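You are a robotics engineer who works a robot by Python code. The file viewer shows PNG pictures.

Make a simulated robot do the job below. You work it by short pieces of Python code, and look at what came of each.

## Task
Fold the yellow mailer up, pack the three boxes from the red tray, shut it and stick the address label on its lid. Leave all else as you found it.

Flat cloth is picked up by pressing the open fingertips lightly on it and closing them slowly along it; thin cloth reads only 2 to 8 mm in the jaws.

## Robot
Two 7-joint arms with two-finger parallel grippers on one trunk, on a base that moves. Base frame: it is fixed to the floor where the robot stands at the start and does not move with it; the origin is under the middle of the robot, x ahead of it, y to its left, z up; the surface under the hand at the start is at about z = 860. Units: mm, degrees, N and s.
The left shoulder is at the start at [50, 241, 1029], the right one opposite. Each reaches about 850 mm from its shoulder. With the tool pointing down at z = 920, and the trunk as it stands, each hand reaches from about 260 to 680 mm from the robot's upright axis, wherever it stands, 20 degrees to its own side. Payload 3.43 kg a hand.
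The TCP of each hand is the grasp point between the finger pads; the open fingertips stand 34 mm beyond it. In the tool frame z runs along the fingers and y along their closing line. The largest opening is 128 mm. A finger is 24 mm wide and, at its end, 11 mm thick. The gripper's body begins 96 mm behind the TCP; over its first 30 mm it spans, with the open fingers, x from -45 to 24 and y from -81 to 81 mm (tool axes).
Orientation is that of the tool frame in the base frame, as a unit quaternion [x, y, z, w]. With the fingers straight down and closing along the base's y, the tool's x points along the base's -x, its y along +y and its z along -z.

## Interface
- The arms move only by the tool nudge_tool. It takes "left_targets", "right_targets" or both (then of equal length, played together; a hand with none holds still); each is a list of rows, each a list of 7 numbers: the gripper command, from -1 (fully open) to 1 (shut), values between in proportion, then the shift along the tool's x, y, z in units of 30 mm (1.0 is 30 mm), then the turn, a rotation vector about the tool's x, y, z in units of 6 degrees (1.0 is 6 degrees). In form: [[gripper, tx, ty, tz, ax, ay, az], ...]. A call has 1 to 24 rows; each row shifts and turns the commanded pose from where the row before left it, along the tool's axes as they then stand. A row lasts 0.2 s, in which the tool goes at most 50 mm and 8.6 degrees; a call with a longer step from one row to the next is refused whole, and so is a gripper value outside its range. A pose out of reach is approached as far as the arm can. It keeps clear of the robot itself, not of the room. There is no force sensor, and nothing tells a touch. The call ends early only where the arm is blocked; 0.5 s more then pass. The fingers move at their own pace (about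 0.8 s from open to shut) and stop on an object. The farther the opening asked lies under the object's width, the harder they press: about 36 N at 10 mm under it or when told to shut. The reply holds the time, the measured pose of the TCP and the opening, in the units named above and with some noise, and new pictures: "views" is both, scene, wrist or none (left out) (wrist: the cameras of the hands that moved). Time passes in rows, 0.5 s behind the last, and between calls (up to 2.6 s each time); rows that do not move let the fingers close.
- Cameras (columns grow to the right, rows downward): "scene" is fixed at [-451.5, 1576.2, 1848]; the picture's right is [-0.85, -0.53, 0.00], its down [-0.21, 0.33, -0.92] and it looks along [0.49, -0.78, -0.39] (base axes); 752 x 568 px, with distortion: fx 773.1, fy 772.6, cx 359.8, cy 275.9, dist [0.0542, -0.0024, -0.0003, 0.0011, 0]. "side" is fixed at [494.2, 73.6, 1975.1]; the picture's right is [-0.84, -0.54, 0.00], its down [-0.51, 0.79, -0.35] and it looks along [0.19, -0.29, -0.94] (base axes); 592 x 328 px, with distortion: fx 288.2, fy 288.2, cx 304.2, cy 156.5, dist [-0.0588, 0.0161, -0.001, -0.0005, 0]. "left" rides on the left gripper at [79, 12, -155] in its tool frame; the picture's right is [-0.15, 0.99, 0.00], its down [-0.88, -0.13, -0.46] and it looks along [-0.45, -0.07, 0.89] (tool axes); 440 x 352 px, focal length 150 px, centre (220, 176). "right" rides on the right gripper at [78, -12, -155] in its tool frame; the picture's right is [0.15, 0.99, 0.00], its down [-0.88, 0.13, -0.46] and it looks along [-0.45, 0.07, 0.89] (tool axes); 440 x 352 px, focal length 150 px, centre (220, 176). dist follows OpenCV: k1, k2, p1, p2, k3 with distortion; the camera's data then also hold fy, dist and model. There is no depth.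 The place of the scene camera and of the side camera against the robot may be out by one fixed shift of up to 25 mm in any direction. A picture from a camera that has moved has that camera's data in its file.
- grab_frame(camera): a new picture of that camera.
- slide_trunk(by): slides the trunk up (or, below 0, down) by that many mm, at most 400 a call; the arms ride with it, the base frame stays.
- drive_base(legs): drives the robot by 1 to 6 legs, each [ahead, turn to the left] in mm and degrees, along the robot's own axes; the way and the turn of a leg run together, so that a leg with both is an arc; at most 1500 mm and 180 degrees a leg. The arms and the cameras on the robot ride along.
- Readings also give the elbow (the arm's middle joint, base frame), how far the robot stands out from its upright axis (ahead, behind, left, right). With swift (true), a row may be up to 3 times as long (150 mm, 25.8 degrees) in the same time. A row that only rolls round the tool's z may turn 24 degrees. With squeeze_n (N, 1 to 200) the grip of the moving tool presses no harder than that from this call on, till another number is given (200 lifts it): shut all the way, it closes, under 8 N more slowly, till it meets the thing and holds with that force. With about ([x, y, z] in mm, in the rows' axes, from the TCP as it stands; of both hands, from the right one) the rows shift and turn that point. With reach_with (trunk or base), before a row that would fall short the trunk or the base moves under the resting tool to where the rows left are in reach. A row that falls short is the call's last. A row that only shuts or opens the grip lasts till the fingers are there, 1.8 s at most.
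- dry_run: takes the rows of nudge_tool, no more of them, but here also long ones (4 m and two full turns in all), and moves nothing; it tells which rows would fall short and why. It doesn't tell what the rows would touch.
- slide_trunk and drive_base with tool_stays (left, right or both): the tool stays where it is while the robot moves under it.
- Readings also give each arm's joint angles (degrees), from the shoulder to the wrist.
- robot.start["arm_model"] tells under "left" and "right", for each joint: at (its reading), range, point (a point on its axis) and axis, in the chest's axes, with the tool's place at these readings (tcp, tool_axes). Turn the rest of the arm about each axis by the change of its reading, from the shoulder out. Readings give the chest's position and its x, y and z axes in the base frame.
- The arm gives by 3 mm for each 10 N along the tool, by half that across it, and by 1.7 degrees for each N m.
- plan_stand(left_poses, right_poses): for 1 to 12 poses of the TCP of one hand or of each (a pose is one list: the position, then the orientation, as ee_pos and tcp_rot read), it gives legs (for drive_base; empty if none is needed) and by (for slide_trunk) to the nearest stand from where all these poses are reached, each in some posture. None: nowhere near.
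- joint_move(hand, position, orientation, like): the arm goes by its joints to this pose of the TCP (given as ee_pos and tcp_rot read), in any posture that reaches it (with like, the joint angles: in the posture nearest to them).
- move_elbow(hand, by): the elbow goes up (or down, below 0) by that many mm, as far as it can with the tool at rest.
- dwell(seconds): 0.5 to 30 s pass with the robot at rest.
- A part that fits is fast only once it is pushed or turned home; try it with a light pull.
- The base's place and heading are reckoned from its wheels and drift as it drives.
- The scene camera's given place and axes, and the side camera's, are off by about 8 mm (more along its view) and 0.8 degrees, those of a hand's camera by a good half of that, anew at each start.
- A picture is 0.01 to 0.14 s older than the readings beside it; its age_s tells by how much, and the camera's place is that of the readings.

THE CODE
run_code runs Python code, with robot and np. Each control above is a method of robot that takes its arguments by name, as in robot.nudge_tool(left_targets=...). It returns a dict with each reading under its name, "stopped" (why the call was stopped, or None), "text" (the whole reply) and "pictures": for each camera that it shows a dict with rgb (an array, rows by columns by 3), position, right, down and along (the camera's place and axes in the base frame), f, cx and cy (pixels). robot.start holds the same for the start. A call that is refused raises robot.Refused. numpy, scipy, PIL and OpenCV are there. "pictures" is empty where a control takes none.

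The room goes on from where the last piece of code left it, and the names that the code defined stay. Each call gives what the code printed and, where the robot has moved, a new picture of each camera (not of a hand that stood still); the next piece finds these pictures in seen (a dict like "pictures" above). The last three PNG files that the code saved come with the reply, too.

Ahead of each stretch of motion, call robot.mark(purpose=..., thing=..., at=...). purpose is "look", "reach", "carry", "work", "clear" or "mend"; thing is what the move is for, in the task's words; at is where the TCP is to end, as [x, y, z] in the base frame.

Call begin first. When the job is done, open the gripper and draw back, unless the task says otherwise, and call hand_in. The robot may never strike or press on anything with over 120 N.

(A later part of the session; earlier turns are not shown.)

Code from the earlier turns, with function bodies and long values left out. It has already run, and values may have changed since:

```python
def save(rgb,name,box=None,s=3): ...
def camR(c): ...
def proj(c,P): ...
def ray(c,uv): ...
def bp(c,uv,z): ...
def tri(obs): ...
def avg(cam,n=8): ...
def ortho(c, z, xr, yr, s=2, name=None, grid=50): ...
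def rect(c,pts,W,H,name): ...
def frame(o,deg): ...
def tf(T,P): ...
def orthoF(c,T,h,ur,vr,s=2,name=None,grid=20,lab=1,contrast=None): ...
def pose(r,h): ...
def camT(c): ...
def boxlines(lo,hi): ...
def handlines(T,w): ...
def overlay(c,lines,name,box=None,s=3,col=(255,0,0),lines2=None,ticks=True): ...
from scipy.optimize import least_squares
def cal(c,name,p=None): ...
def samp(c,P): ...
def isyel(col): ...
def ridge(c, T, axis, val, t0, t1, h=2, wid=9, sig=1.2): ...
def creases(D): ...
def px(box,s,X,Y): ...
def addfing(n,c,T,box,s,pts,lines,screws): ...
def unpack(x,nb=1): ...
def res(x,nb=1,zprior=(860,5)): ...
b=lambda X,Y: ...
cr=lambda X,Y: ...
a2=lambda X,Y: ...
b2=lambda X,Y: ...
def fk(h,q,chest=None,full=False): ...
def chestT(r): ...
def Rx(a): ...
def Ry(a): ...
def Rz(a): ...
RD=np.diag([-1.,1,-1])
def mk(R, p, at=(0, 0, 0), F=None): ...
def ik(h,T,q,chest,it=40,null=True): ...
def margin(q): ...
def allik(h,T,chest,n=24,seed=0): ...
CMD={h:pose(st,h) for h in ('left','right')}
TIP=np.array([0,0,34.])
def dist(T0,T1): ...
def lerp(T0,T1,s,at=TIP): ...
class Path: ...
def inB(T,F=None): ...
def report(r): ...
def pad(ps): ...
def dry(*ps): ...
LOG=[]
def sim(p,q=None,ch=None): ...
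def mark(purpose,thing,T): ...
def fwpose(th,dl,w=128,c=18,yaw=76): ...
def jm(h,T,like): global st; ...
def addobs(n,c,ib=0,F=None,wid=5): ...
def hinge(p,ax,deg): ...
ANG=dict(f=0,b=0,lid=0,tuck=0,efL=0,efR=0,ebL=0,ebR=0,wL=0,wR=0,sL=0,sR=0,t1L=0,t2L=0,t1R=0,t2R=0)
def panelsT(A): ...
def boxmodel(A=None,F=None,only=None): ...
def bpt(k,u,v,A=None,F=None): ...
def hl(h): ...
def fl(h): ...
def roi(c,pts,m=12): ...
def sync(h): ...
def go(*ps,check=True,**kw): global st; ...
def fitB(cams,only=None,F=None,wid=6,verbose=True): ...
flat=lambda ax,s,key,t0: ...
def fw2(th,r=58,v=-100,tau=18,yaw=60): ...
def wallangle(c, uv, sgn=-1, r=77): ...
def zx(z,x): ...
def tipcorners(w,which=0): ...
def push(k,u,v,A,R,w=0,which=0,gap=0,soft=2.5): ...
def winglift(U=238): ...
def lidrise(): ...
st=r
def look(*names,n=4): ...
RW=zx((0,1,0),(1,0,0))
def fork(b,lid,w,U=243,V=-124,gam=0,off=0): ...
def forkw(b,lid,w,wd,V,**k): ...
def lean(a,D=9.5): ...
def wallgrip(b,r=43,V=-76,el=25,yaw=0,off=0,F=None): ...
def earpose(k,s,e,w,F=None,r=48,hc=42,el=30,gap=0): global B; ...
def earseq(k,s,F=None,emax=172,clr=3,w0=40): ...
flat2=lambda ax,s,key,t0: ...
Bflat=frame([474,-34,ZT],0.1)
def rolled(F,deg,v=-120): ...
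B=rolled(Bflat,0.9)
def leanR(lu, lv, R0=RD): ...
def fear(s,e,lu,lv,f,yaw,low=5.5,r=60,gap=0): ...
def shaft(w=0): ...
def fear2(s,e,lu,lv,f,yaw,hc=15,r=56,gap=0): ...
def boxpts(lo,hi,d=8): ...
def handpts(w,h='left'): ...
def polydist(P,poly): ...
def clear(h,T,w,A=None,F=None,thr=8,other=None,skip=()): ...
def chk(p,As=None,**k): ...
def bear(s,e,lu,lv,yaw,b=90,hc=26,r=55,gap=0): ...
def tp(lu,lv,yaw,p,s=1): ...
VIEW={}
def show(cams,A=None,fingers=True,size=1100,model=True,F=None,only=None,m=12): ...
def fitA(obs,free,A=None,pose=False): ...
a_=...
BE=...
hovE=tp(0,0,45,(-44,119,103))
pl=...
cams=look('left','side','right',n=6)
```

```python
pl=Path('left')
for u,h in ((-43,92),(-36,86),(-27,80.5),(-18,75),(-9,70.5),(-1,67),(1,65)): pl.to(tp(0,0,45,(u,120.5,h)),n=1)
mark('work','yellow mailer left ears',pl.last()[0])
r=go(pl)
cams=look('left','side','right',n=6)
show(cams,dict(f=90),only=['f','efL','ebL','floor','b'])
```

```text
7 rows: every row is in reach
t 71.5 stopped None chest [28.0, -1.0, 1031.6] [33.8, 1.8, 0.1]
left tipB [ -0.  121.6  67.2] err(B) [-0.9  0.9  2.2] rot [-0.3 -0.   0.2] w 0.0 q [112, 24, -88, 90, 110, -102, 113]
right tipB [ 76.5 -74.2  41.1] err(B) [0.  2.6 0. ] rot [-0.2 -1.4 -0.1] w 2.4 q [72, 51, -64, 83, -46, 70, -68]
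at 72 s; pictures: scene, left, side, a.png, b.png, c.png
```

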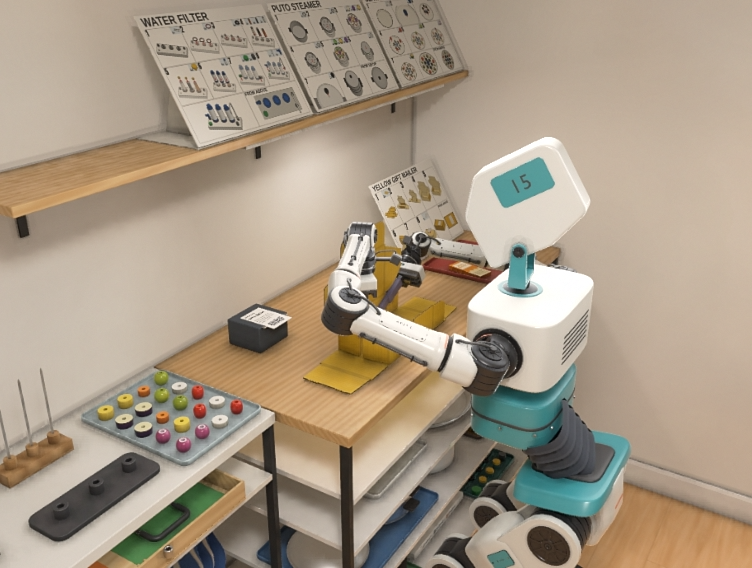

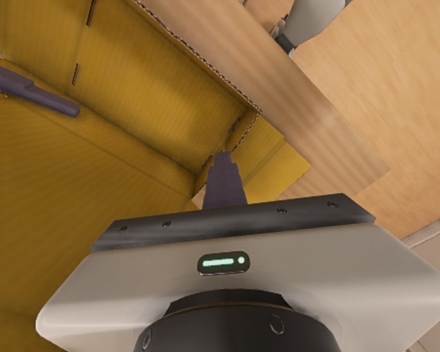

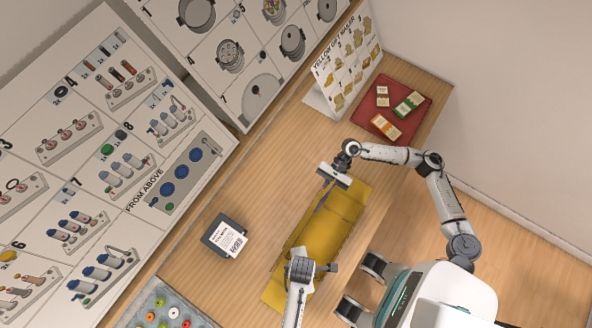

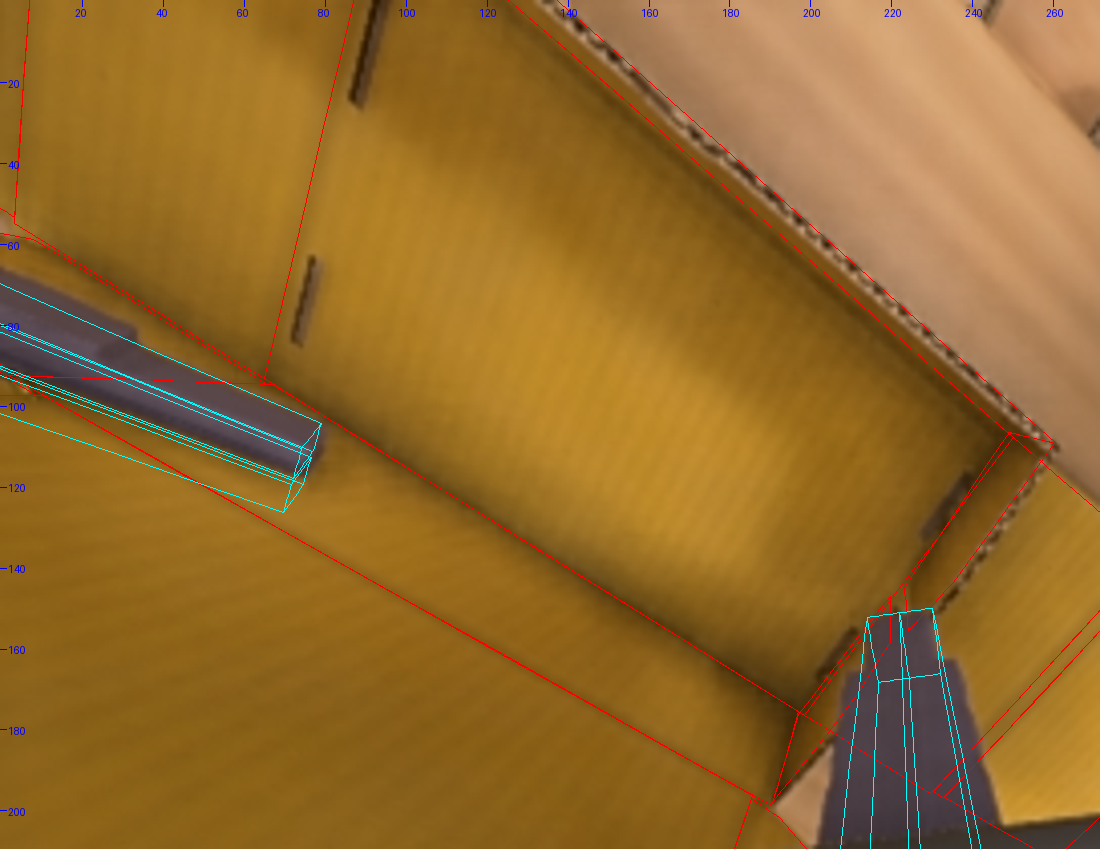

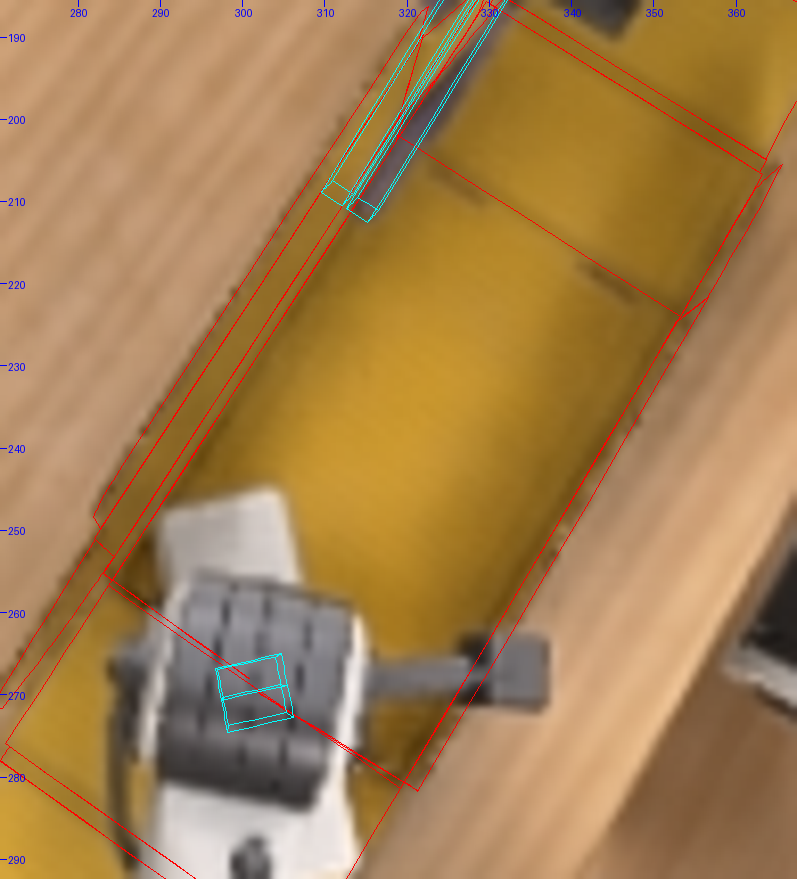

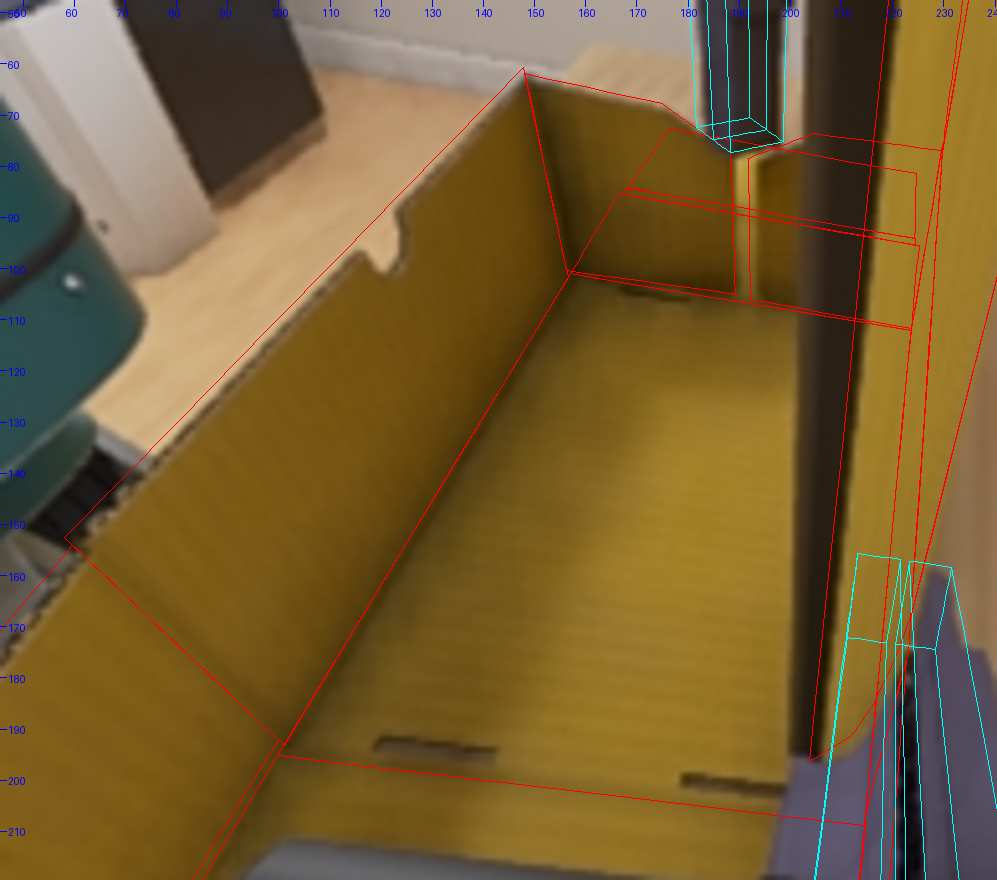

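```python
ANG.update(f=90,b=90,lid=0,wR=8)
B=Bflat.copy()
Tl=CMD['left'].copy();Tl[2,3]-=10
pl=Path('left').wait(1).to(Tl,n=3)
T0=CMD['right'];out=T0.copy();out[:3,3]+=[0,-124,12]
preB=bear(-1,0,10,58,80,gap=6)
pr=Path('right').wait(1,w=16).wait(1,w=16)
pr.via([out,tp(8,62,85,(99,-206,36),-1)],w=16,v=34);pr.P[-1]=(pr.P[-1][0],6);
pr.to(preB,w=0,n=3)
chk(pr)
BER=((14,10,56,76),(35,6,52,70),(57,1,47,64),(78,-3,42,58),(98,-7,36,52),(117,-11,29,47),(135,-15,22,42),(152,-18,15,37),(168,-20,8,32))
p2=Path('right',preB,0)
for a in BER: p2.to(bear(-1,*a,hc=27),n=1)
print(len(p2));q=sim(pr);sim(p2,q);
```

```text
0 [76, -77, 42] 16 ['tip-b 8', 'shaft-b 8', 'shaft-ebR 8']
1 [76, -77, 42] 16 ['tip-b 8', 'shaft-b 8', 'shaft-ebR 8']
2 [76, -110, 46] 16 ['tip-b 8', 'tip-ebR 8', 'shaft-ebR 8']
3 [76, -144, 49] 16 ['tip-ebR 8', 'shaft-ebR 8']
4 [80, -127, 51] 16 ['tip-b 7', 'tip-ebR 4', 'shaft-ebR 4']
5 [82, -94, 49] 16 ['tip-b 2', 'tip-ebR 1', 'tip-wR 6', 'shaft-b 4', 'shaft-ebR 1', 'shaft-wR 6']
6 [84, -60, 48] 16 ['tip-b 0', 'tip-lid 4', 'shaft-b 0', 'shaft-lid 1', 'shaft-ebR 1', 'shaft-wR 0', 'body-wR 1']
7 [86, -27, 47] 16 ['tip-b 2', 'tip-lid 6', 'shaft-b 1', 'shaft-lid 2', 'shaft-ebR 3', 'shaft-wR 0', 'body-ebR 0', 'body-wR 0', 'cam-wR 0']
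8 [88, 6, 45] 16 ['tip-b 0', 'tip-lid 7', 'shaft-b 0', 'shaft-lid 0', 'shaft-wR 2', 'body-b 6', 'body-lid 3', 'body-ebR 3', 'body-wR 0', 'cam-lid 3', 'cam-tuck 7', 'cam-wR 0']
9 [90, 39, 44] 16 ['tip-b 0', 'shaft-b 1', 'shaft-lid 1', 'body-b 2', 'body-lid 0', 'body-ebR 2', 'body-wR 1', 'cam-lid 2', 'cam-tuck 2', 'cam-wR 1']
10 [92, 73, 42] 16 ['tip-b 1', 'shaft-b 0', 'shaft-lid 0', 'body-b 0', 'body-lid 0', 'body-wR 0', 'cam-lid 0', 'cam-tuck 0', 'cam-wR 4']
11 [93, 106, 41] 16 ['tip-b 0', 'tip-ebL 7', 'shaft-b 0', 'shaft-lid 0', 'body-b 2', 'body-lid 0', 'body-wR 0', 'cam-lid 2', 'cam-tuck 3']
12 [95, 139, 39] 16 ['tip-b 1', 'tip-ebL 1', 'shaft-b 0', 'shaft-lid 0', 'shaft-ebL 5', 'body-b 2', 'body-lid 0', 'body-wR 1', 'cam-lid 1', 'cam-tuck 2']
13 [97, 173, 38] 16 ['shaft-b 0', 'shaft-lid 0', 'shaft-ebL 1', 'shaft-wL 1', 'body-b 0', 'body-lid 0', 'body-wR 2', 'cam-lid 0', 'cam-tuck 0', 'cam-HAND 24']
14 [99, 206, 36] 6 ['shaft-wL 7', 'body-b 1', 'body-lid 0', 'body-HAND 24', 'cam-lid 0', 'cam-tuck 2', 'cam-HAND 11']
15 [99, 164, 34] 5 ['shaft-b 5', 'shaft-lid 6', 'shaft-ebL 6', 'shaft-wL 7', 'body-b 1', 'body-lid 0', 'body-wR 1', 'cam-lid 0', 'cam-tuck 1']
16 [98, 122, 33] 5 ['shaft-b 4', 'shaft-lid 7', 'body-b 1', 'body-lid 0', 'body-wR 0', 'cam-lid 0', 'cam-tuck 1']
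17 [98, 79, 31] 4 ['shaft-b 4', 'shaft-lid 7', 'body-b 2', 'body-lid 0', 'body-wR 0', 'cam-lid 0', 'cam-tuck 0']
18 [97, 37, 30] 3 ['tip-b 8', 'shaft-b 4', 'shaft-lid 7', 'body-b 2', 'body-lid 1', 'body-ebR 5', 'body-wR 0', 'cam-lid 0', 'cam-tuck 0', 'cam-wR 2']
19 [97, -5, 28] 3 ['tip-b 8', 'shaft-b 4', 'shaft-lid 7', 'body-lid 1', 'body-ebR 2', 'body-wR 0', 'cam-lid 4', 'cam-wR 0']
20 [97, -47, 27] 2 ['tip-b 8', 'shaft-b 4', 'shaft-lid 8', 'body-ebR 3', 'body-wR 1', 'cam-wR 3']
21 [96, -89, 25] 1 ['tip-b 7', 'shaft-b 4', 'shaft-ebR 4']
22 [96, -132, 24] 1 ['tip-ebR 7', 'shaft-ebR 4']
23 [96, -174, 22] 0 ['tip-ebR 7']
16
[(45, 0), (45, 0), (40, 0), (36, 0), (37, 0), (40, 0), (44, 0), (47, 0), (49, 0), (52, 0), (54, 0), (50, 0), (45, 0), (39, 0), (34, 0), (40, 0), (46, 0), (51, 0), (47, 0), (43, 0), (38, 0), (34, 0), (28, 0), (23, 0)] [ 78.  48. -68.  58. -46.  92. -87.]
[(25, 0), (30, 0), (32, 0), (35, 0), (37, 0), (39, 0), (40, 0), (39, 0), (37, 0), (35, 0), (33, 0), (31, 0), (31, 0), (31, 0), (31, 0), (30, 0)] [102.  38. -85. 110. -94.  85. -75.]
at 72 s; pictures: none, as the robot has not moved
```

```python
pr=Path('right').wait(2,w=16)
preB=bear(-1,0,10,58,82,gap=6,hc=30)
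pr.via([out,tp(8,62,86,(100,207,38),-1)],w=16,v=34);pr.P[-1]=(pr.P[-1][0],0)
pr.wait(1).to(preB,w=0,n=2)
chk(pr);sim(pr)
mark('reach','yellow mailer back right ear',preB)
r=go(pl,pr)
cams=look('right','side','left',n=6)
show(cams,only=['f','efR','ebR','floor','b','sR'])
```

```text
0 [76, -77, 42] 16 ['tip-b 8', 'shaft-b 8', 'shaft-ebR 8']
1 [76, -77, 42] 16 ['tip-b 8', 'shaft-b 8', 'shaft-ebR 8']
2 [76, -106, 45] 16 ['tip-b 8', 'tip-ebR 8', 'shaft-ebR 8']
3 [76, -135, 48] 16 ['tip-ebR 8', 'shaft-ebR 8']
4 [77, -164, 50] 16 ['tip-ebR 7']
5 [81, -193, 50] 16 ['tip-ebR 3']
6 [100, -207, 38] 0 []
7 [100, -207, 38] 0 []
8 [98, -190, 33] 0 []
9 [95, -173, 27] 0 ['tip-ebR 7']
[(45, 0), (45, 0), (41, 0), (37, 0), (33, 0), (27, 0), (18, 0), (19, 0), (21, 0), (23, 0)] [ 79.  48. -69.  59. -45.  92. -85.]
10 rows: every row is in reach
t 74.4 stopped None chest [28.2, -1.2, 1031.6] [33.8, 1.8, 0.1]
left tipB [ -0.2 119.9  59.8] err(B) [-1.3  0.4  1.1] rot [ 0.  -0.2  0.2] w 0.0 q [111, 24, -88, 91, 109, -100, 114]
right tipB [  94.9 -171.1   23.8] err(B) [-0.3  2.  -3.4] rot [ 0.  -0.1 -0. ] w 0.2 q [76, 47, -63, 59, -49, 93, -83]
at 74 s; pictures: scene, right, left, side, a.png, b.png, c.png
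```

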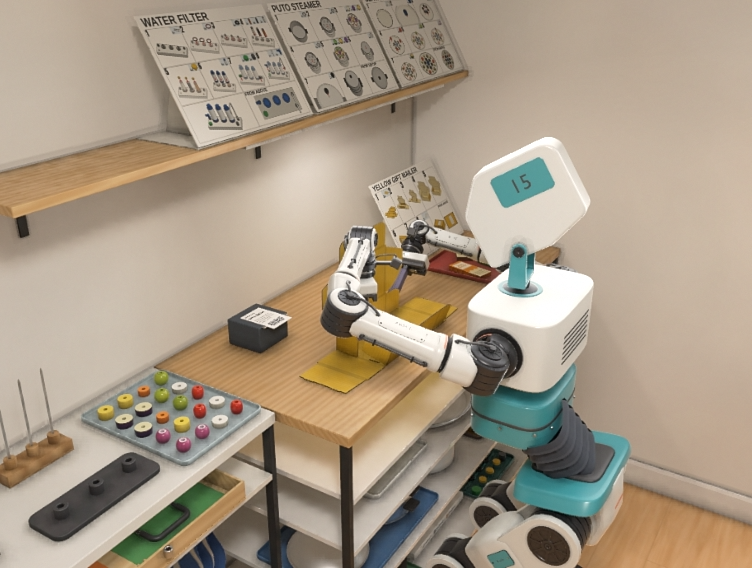

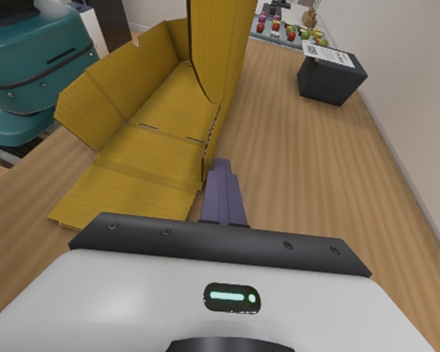

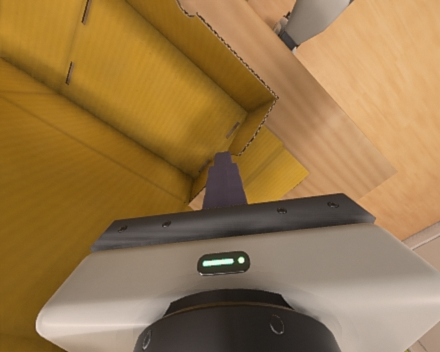

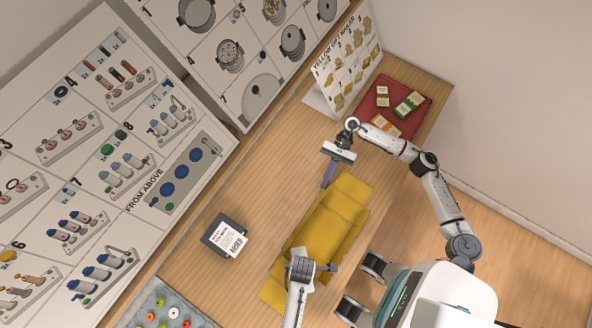

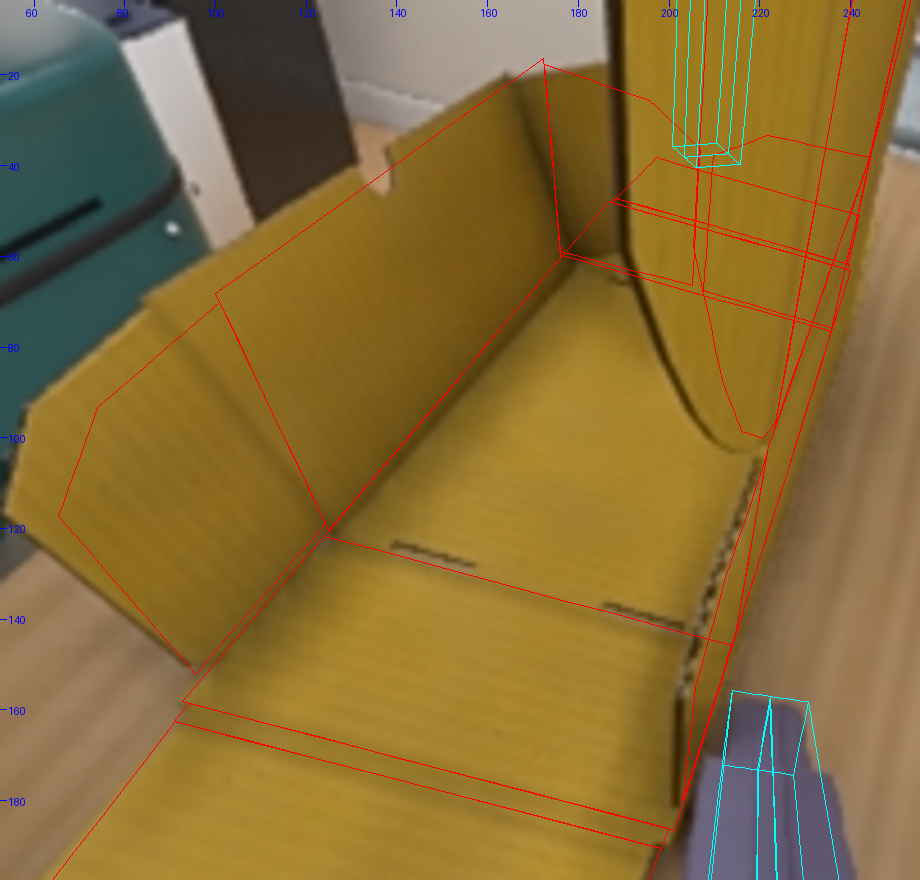

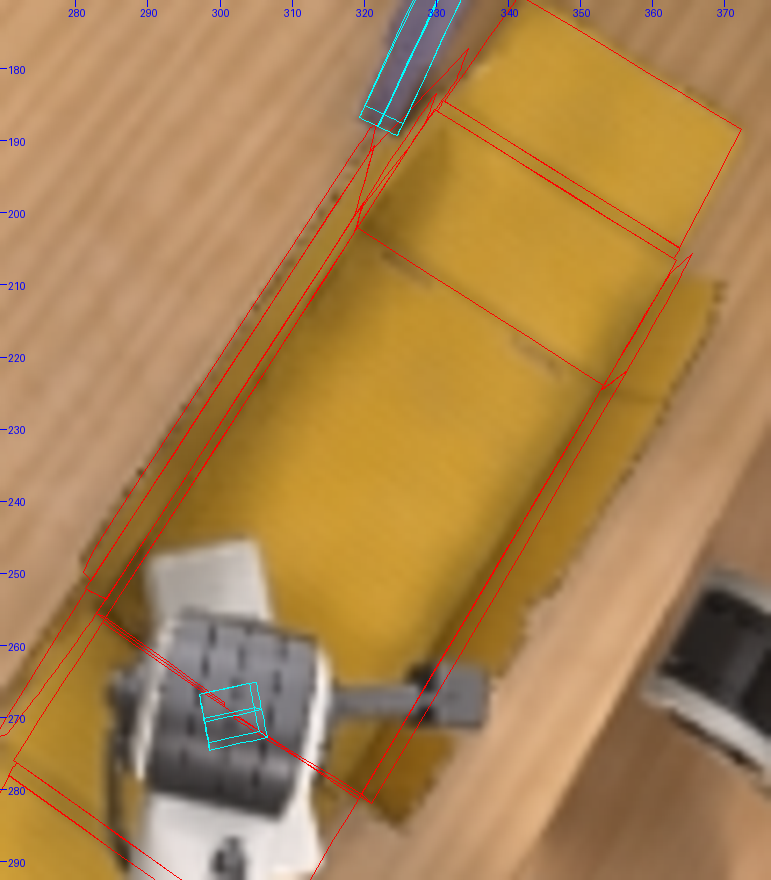

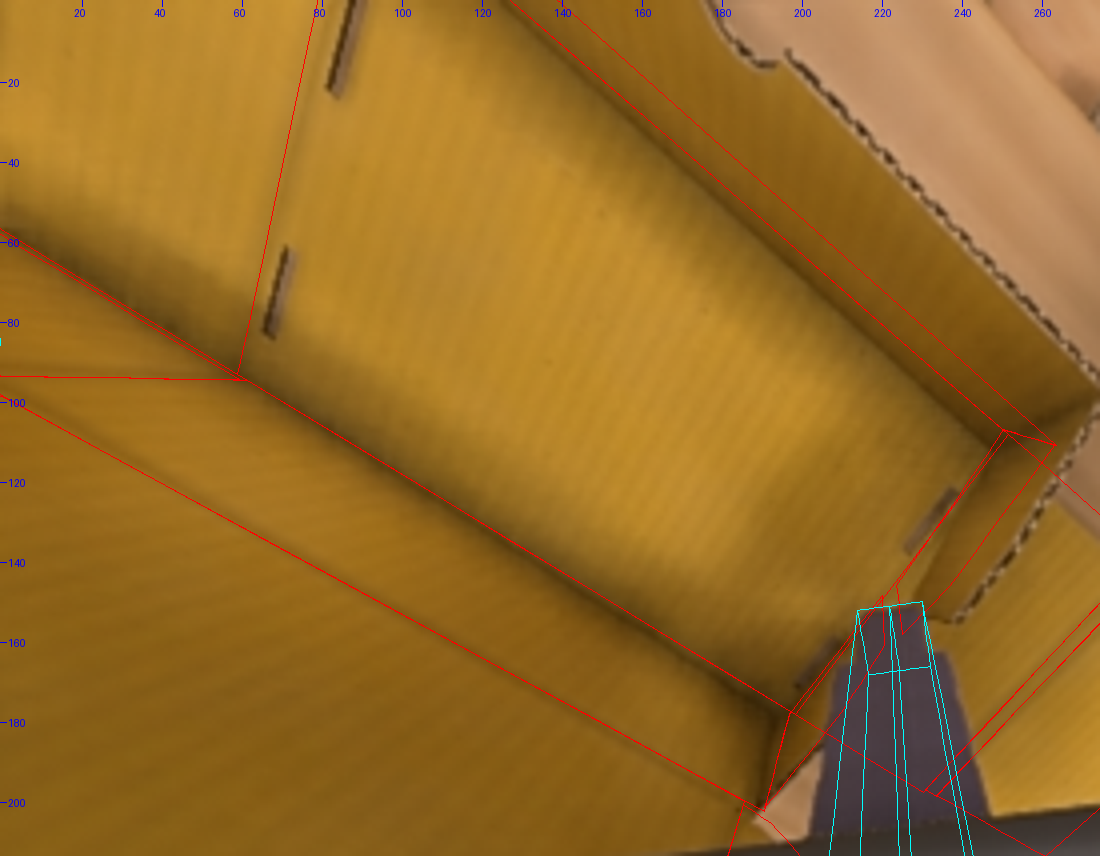

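```python
import inspect
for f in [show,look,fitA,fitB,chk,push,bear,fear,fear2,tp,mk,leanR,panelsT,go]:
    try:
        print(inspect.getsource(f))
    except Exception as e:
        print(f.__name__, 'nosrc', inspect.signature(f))
print(ANG); print(B); print(BER); print(BE)
```

```text
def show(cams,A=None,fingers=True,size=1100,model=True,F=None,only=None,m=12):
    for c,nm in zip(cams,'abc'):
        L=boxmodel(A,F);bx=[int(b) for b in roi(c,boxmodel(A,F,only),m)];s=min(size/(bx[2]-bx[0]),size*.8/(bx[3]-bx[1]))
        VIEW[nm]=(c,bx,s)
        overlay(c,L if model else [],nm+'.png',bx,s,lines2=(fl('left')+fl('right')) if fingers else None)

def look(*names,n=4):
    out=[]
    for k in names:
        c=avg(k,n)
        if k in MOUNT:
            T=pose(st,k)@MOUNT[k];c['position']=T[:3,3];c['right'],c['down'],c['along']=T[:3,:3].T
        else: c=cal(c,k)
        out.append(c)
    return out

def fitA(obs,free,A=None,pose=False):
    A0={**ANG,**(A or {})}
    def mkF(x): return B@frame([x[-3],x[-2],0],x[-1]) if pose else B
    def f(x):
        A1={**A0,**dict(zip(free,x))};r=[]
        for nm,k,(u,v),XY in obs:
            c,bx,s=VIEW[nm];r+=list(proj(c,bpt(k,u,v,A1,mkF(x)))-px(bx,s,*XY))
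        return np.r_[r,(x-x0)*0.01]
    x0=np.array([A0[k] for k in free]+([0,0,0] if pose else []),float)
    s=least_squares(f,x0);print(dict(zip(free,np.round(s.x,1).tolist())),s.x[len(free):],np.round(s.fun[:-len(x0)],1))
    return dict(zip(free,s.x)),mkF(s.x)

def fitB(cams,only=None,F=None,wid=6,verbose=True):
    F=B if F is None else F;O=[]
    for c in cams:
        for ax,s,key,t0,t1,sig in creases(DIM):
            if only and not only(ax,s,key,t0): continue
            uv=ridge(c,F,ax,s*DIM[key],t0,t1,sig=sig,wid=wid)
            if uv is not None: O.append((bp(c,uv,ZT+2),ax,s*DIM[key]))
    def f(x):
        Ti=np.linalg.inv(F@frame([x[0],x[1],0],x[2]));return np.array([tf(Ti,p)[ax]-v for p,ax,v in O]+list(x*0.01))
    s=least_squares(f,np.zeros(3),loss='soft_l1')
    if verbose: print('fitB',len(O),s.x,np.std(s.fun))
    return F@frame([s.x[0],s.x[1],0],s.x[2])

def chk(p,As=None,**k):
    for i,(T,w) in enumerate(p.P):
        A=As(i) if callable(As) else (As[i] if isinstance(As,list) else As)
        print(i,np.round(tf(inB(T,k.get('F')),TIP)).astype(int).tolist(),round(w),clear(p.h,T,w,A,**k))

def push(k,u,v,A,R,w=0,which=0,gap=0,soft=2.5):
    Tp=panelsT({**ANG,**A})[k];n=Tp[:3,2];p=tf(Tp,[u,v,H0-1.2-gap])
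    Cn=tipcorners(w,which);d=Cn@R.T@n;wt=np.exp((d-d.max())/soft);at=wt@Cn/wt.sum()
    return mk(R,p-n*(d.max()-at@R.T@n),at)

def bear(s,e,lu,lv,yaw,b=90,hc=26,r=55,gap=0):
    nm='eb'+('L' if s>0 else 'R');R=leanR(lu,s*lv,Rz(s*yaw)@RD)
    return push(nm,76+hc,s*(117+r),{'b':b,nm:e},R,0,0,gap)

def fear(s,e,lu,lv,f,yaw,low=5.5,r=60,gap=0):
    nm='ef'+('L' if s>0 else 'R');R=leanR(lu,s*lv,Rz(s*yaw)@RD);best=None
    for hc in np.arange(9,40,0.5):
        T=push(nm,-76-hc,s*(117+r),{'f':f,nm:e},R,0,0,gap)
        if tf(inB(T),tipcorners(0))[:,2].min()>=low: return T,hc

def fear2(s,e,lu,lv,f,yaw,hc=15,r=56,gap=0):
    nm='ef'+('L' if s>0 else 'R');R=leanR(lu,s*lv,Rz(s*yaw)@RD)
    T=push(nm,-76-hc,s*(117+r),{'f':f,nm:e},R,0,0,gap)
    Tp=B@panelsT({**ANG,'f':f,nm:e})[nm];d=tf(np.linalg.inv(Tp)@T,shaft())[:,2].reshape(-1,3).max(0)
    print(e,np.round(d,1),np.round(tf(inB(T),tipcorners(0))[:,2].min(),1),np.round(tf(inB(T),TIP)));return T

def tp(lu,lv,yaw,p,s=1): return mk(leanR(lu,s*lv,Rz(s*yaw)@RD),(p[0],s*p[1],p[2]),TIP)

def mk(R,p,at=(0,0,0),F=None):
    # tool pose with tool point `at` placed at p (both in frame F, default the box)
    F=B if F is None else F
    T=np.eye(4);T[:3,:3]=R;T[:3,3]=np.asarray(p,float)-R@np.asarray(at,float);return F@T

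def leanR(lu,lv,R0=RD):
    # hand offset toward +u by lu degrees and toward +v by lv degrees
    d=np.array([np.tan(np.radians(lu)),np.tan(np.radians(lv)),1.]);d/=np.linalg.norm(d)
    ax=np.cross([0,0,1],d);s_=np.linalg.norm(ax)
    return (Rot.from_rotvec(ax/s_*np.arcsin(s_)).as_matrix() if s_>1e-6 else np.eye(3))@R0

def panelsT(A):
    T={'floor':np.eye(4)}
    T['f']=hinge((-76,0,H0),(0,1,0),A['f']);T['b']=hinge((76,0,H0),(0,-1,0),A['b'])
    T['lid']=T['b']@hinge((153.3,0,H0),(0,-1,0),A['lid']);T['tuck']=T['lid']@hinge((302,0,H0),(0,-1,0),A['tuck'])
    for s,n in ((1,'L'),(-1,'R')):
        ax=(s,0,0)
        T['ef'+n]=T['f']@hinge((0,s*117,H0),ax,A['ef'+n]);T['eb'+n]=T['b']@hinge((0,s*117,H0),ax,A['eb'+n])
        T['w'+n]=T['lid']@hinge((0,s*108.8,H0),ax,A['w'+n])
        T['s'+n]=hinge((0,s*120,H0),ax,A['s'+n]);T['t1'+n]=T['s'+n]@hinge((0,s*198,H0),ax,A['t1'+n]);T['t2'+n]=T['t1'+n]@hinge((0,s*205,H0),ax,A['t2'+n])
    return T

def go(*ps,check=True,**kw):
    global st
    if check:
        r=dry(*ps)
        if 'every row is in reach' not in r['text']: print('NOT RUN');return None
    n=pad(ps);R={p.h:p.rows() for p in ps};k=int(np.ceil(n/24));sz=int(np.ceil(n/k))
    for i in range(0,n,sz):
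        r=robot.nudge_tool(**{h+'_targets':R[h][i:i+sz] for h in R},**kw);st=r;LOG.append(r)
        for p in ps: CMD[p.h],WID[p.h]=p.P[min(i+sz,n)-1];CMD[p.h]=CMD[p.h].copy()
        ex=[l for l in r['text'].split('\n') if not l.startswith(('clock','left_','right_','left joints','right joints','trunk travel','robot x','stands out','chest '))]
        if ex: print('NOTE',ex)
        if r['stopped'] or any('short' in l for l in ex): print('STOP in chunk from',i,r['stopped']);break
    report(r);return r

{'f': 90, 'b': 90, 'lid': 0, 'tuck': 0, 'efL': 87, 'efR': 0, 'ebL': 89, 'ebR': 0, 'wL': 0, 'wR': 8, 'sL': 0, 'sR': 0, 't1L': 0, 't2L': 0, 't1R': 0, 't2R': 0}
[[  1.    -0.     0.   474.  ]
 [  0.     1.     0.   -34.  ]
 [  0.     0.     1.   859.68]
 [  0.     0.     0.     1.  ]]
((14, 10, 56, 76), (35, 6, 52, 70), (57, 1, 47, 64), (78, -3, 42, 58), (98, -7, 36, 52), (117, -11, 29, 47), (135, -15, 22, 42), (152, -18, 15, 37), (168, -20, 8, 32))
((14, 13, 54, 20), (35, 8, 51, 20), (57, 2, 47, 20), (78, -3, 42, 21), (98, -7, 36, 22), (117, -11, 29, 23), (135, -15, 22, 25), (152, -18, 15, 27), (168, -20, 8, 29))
at 74 s; pictures: none, as the robot has not moved
```

```python
cams=look('left','right','side','scene')
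ANG['f']=72
show([cams[0],cams[1],cams[3]])
report(st)
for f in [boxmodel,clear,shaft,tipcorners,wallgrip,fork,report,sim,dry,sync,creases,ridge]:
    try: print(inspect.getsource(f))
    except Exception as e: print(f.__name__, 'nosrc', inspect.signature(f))
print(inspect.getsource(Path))
```

```text
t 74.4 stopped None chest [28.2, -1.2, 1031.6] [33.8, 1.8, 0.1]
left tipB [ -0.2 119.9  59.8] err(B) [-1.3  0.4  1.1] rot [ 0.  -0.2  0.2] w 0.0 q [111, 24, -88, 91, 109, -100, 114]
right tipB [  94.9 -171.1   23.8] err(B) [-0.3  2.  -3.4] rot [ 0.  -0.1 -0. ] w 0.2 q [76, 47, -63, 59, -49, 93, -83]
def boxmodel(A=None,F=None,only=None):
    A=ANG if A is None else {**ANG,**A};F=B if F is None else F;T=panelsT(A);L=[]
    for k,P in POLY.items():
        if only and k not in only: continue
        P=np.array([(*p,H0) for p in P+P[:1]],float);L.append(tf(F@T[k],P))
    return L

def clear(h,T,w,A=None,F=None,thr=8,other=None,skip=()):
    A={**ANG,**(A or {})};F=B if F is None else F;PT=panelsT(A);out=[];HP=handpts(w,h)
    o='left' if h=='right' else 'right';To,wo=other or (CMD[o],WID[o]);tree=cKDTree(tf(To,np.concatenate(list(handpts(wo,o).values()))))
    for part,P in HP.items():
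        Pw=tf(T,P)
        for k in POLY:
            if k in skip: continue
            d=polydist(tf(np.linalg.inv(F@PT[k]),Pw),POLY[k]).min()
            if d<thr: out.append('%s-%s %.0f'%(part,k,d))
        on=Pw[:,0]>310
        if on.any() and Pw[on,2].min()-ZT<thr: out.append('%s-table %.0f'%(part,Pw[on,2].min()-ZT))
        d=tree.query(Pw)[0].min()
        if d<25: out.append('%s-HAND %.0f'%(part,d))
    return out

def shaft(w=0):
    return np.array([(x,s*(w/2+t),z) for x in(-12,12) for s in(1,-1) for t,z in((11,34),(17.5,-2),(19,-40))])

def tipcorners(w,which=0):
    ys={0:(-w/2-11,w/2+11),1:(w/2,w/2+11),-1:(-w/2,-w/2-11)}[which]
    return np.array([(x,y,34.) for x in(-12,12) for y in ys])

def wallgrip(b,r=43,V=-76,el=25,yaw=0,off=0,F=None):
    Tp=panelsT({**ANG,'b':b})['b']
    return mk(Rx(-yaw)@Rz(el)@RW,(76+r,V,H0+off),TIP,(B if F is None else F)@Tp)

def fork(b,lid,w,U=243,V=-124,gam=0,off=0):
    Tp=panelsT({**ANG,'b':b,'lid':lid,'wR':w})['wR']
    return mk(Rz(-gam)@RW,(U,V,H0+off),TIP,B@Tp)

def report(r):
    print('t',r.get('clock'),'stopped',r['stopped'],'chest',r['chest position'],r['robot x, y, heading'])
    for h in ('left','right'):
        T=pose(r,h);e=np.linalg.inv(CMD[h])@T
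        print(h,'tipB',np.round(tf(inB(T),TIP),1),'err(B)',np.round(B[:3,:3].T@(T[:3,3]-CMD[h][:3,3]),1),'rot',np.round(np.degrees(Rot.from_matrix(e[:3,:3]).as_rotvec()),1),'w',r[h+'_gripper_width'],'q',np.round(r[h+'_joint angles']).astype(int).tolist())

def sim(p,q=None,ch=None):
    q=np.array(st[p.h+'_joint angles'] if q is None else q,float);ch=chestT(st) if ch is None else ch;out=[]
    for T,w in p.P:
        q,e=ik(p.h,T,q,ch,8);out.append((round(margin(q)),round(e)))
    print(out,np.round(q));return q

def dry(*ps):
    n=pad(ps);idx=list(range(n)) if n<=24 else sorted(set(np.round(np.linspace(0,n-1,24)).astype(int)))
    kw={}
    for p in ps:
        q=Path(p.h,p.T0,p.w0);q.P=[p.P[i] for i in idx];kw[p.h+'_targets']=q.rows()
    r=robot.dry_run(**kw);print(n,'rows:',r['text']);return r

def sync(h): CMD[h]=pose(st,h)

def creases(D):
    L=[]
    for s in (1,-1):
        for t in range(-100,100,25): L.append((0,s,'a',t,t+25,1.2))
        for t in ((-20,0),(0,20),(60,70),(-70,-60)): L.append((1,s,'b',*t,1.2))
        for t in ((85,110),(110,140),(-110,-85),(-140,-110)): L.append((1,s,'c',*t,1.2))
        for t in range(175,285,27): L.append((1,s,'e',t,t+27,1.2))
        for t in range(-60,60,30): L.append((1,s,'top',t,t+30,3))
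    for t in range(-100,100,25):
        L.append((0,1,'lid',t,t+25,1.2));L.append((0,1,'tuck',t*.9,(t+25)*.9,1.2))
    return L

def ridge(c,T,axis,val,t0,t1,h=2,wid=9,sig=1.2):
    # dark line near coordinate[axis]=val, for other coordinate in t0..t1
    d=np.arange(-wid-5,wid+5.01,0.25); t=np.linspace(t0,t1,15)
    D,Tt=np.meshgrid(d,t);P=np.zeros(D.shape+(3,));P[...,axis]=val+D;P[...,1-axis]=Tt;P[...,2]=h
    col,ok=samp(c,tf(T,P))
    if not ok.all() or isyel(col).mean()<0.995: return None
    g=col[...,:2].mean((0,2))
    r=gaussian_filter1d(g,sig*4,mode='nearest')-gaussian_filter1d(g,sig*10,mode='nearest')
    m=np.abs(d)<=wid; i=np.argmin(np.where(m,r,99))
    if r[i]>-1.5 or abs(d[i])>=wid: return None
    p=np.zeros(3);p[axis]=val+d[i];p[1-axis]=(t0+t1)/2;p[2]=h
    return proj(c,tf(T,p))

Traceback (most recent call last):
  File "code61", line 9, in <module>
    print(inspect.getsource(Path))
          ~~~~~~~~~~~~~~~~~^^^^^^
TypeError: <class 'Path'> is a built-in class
at 74 s; pictures: a.png, b.png, c.png
```

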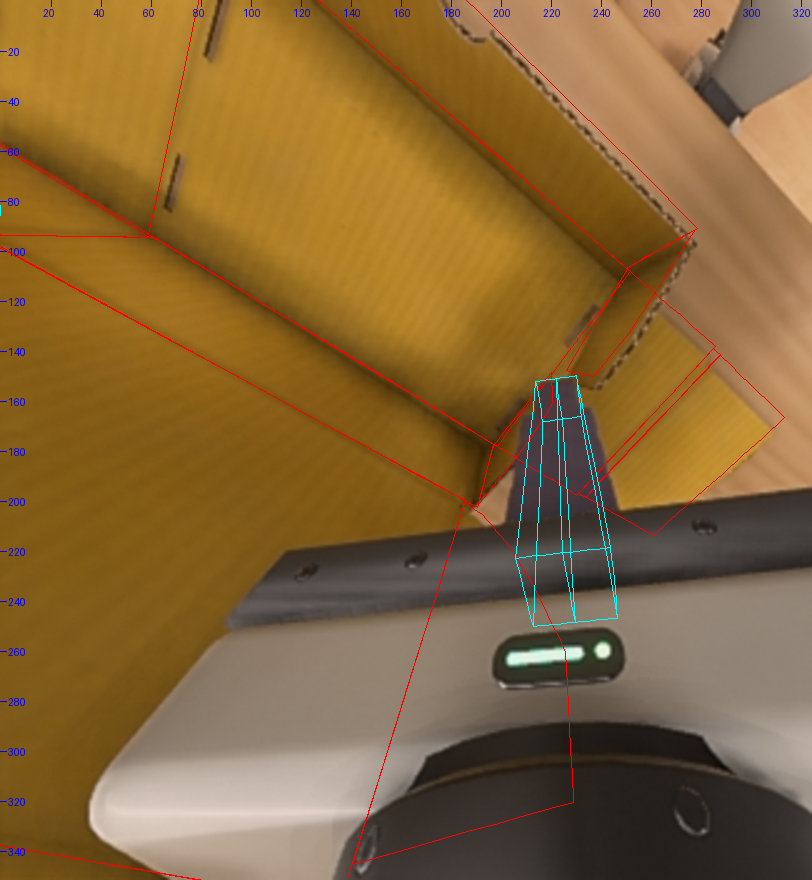

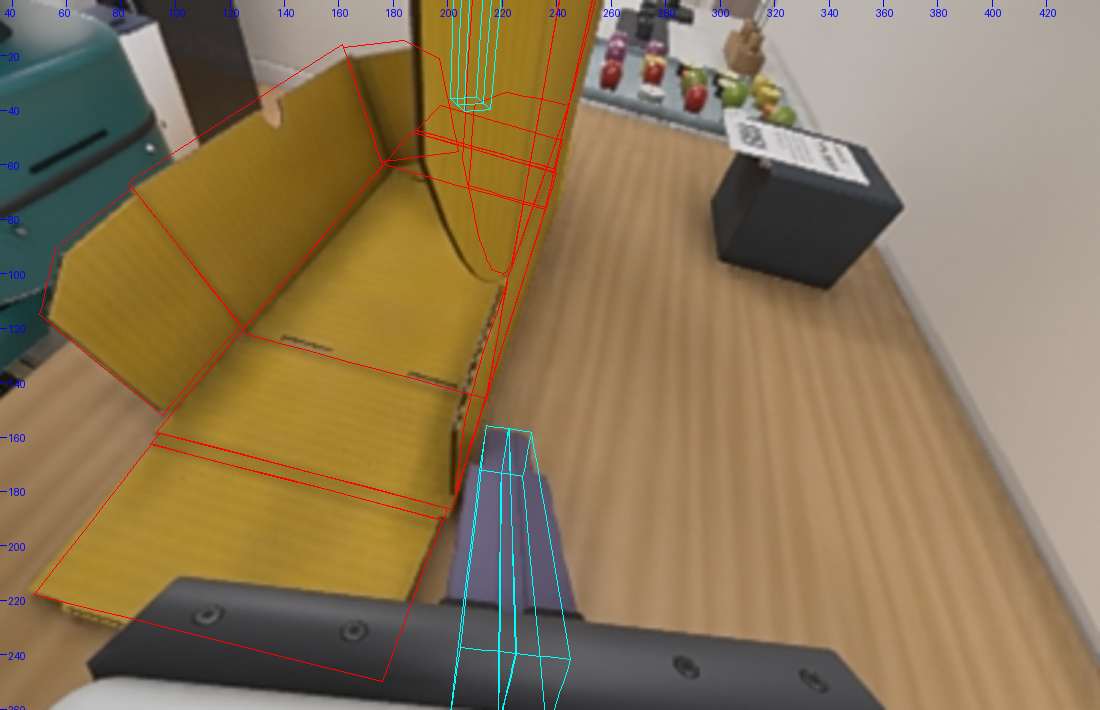

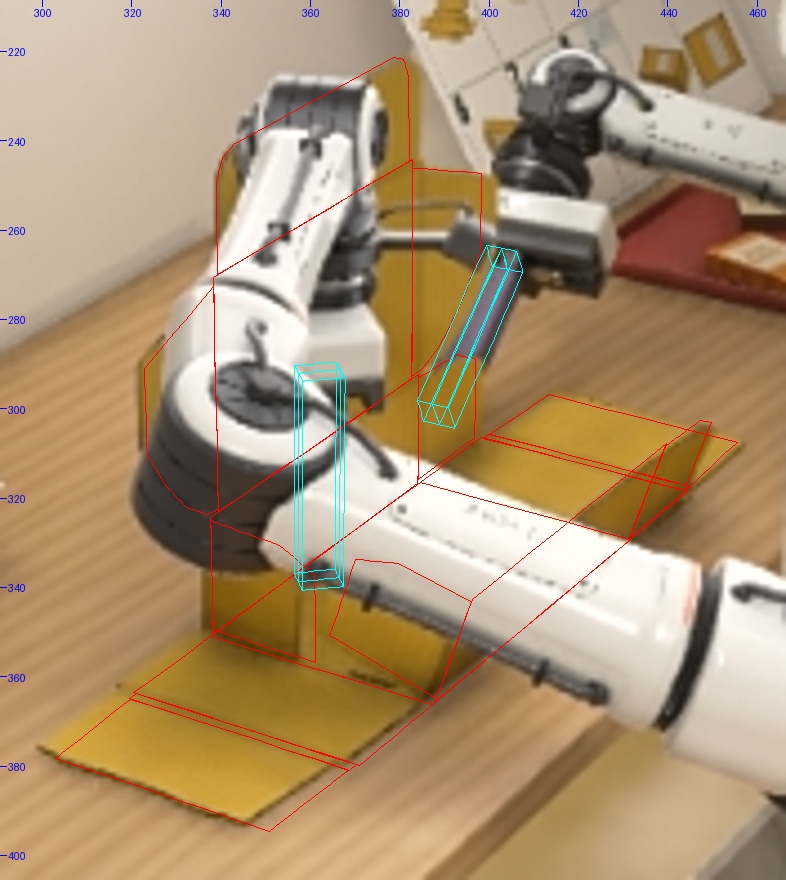

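```python
obs=[('b','floor',(-56,-114),(283,337)),('b','floor',(-24,-114),(333,350)),('b','floor',(24,-114),(408,374)),('b','floor',(56,-114),(457,386)),
('a','floor',(-24,-114),(208,58)),('a','floor',(24,-114),(180,157)),('a','floor',(56,-114),(170,210)),('a','floor',(-56,114),(596,308)),('a','floor',(-24,114),(567,345)),
('c','t2L',(70.5,280),(38,747)),('c','t2L',(-70.5,280),(245,823)),('b','t2R',(-70.5,-280),(35,593))]
a,F=fitA(obs,[],pose=True)
for nm,c in zip('abc',[cams[0],cams[1],cams[2]]):
    orthoF(c,B,1,(-110,110),(-300,300),2,nm+'.png')
```

```text
{} [ 4.81  0.5  -1.45] [ 0.  -1.2  0.2 -0.6  0.4 -1.4  0.9 -0.5 -1.6  1.  -0.3 -0.4 -2.   0.4  0.1 -1.  -0.8  0.   0.5  1.   0.7  0.8 -0.5 -2.1]
at 74 s; pictures: a.png, b.png, c.png
```

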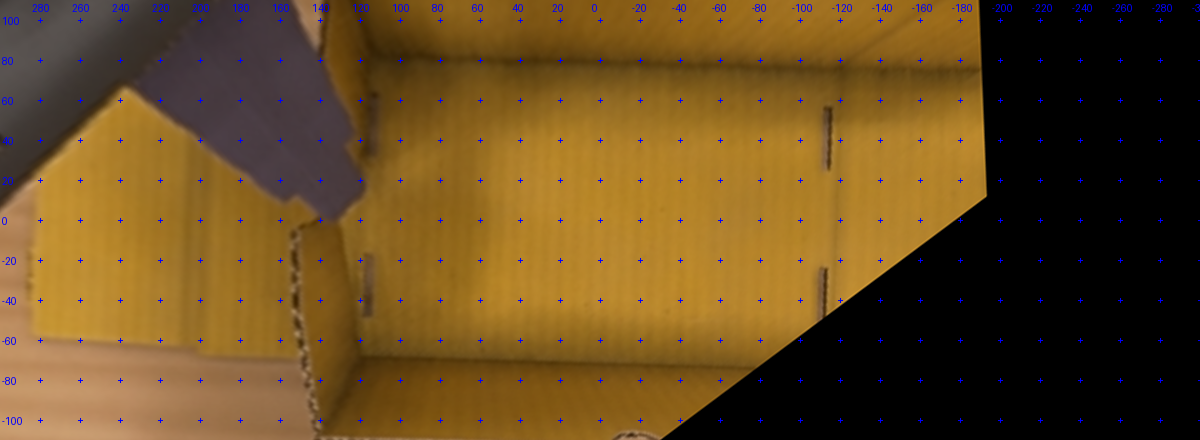

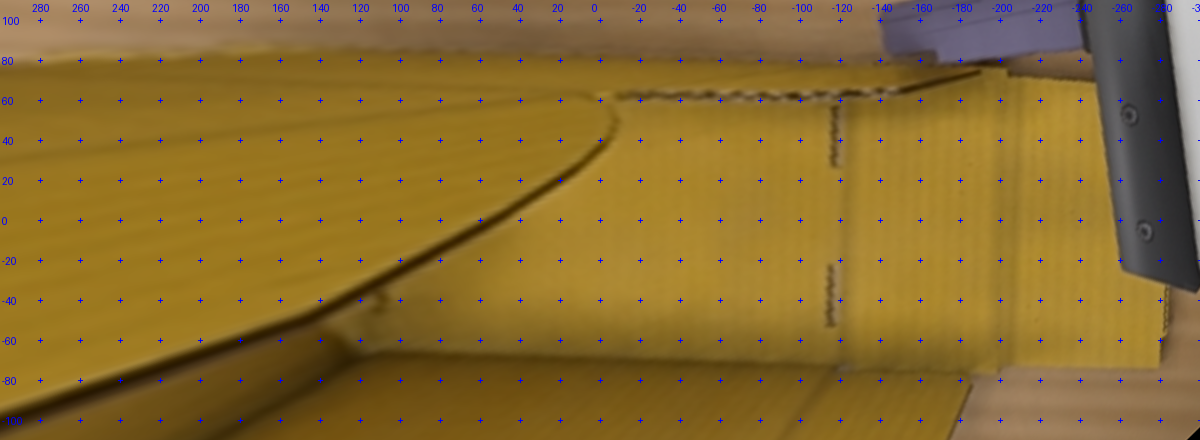

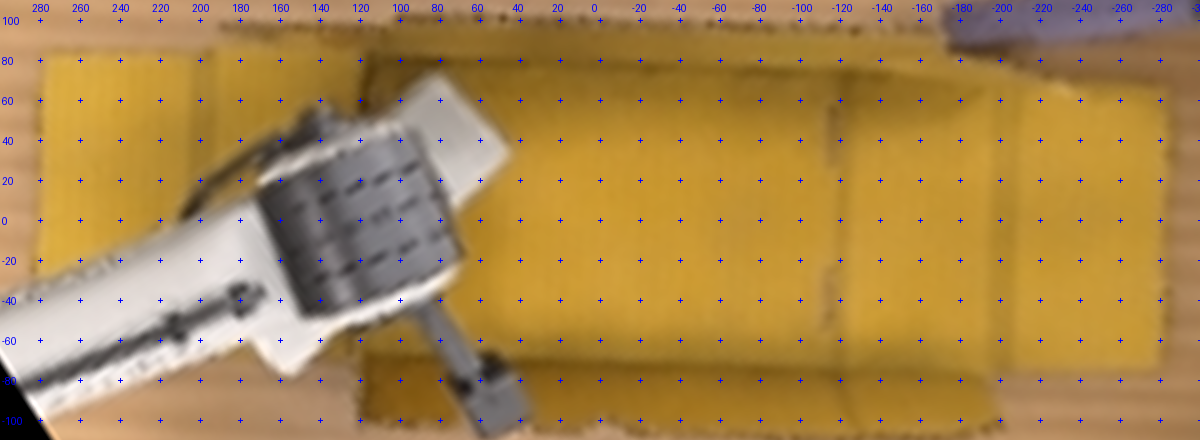

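```python
B=B@frame([4.3,0.5,0],-1.5)
ANG['wR']=14
show([cams[0],cams[1],cams[2]])
print(RW); print(RD)
for r in LOG[-8:]:
    print(r.get('clock'), np.round(tf(np.linalg.inv(Bflat)@pose(r,'right'),TIP),1), r['right_gripper_width'], np.round(tf(np.linalg.inv(Bflat)@pose(r,'left'),TIP),1))
```

```text
[[ 1.  0.  0.]
 [ 0.  0.  1.]
 [ 0. -1.  0.]]
[[-1.  0.  0.]
 [ 0.  1.  0.]
 [ 0.  0. -1.]]
58.9 [ 75.1 -76.5  42. ] 2.4 [-123.2  166.6   42.3]
61.5 [ 76.9 -76.9  42.2] 2.4 [-33.5 164.8  18.9]
63.2 [ 74.5 -75.7  42.8] 2.4 [-59.9  63.1  20.7]
65.6 [ 74.7 -75.7  42.7] 2.4 [102.1 167.2  34.3]
67.9 [ 76.1 -75.2  41.8] 2.4 [50.6 66.4 24.6]
69.8 [ 75.9 -75.1  41.8] 2.4 [-46.2 117.9 105.8]
71.5 [ 76.5 -74.9  41.8] 2.4 [ -0.  120.5  71. ]
74.4 [  94.9 -171.1   23.8] 0.2 [ -0.2 119.9  59.8]
at 74 s; pictures: a.png, b.png, c.png
```

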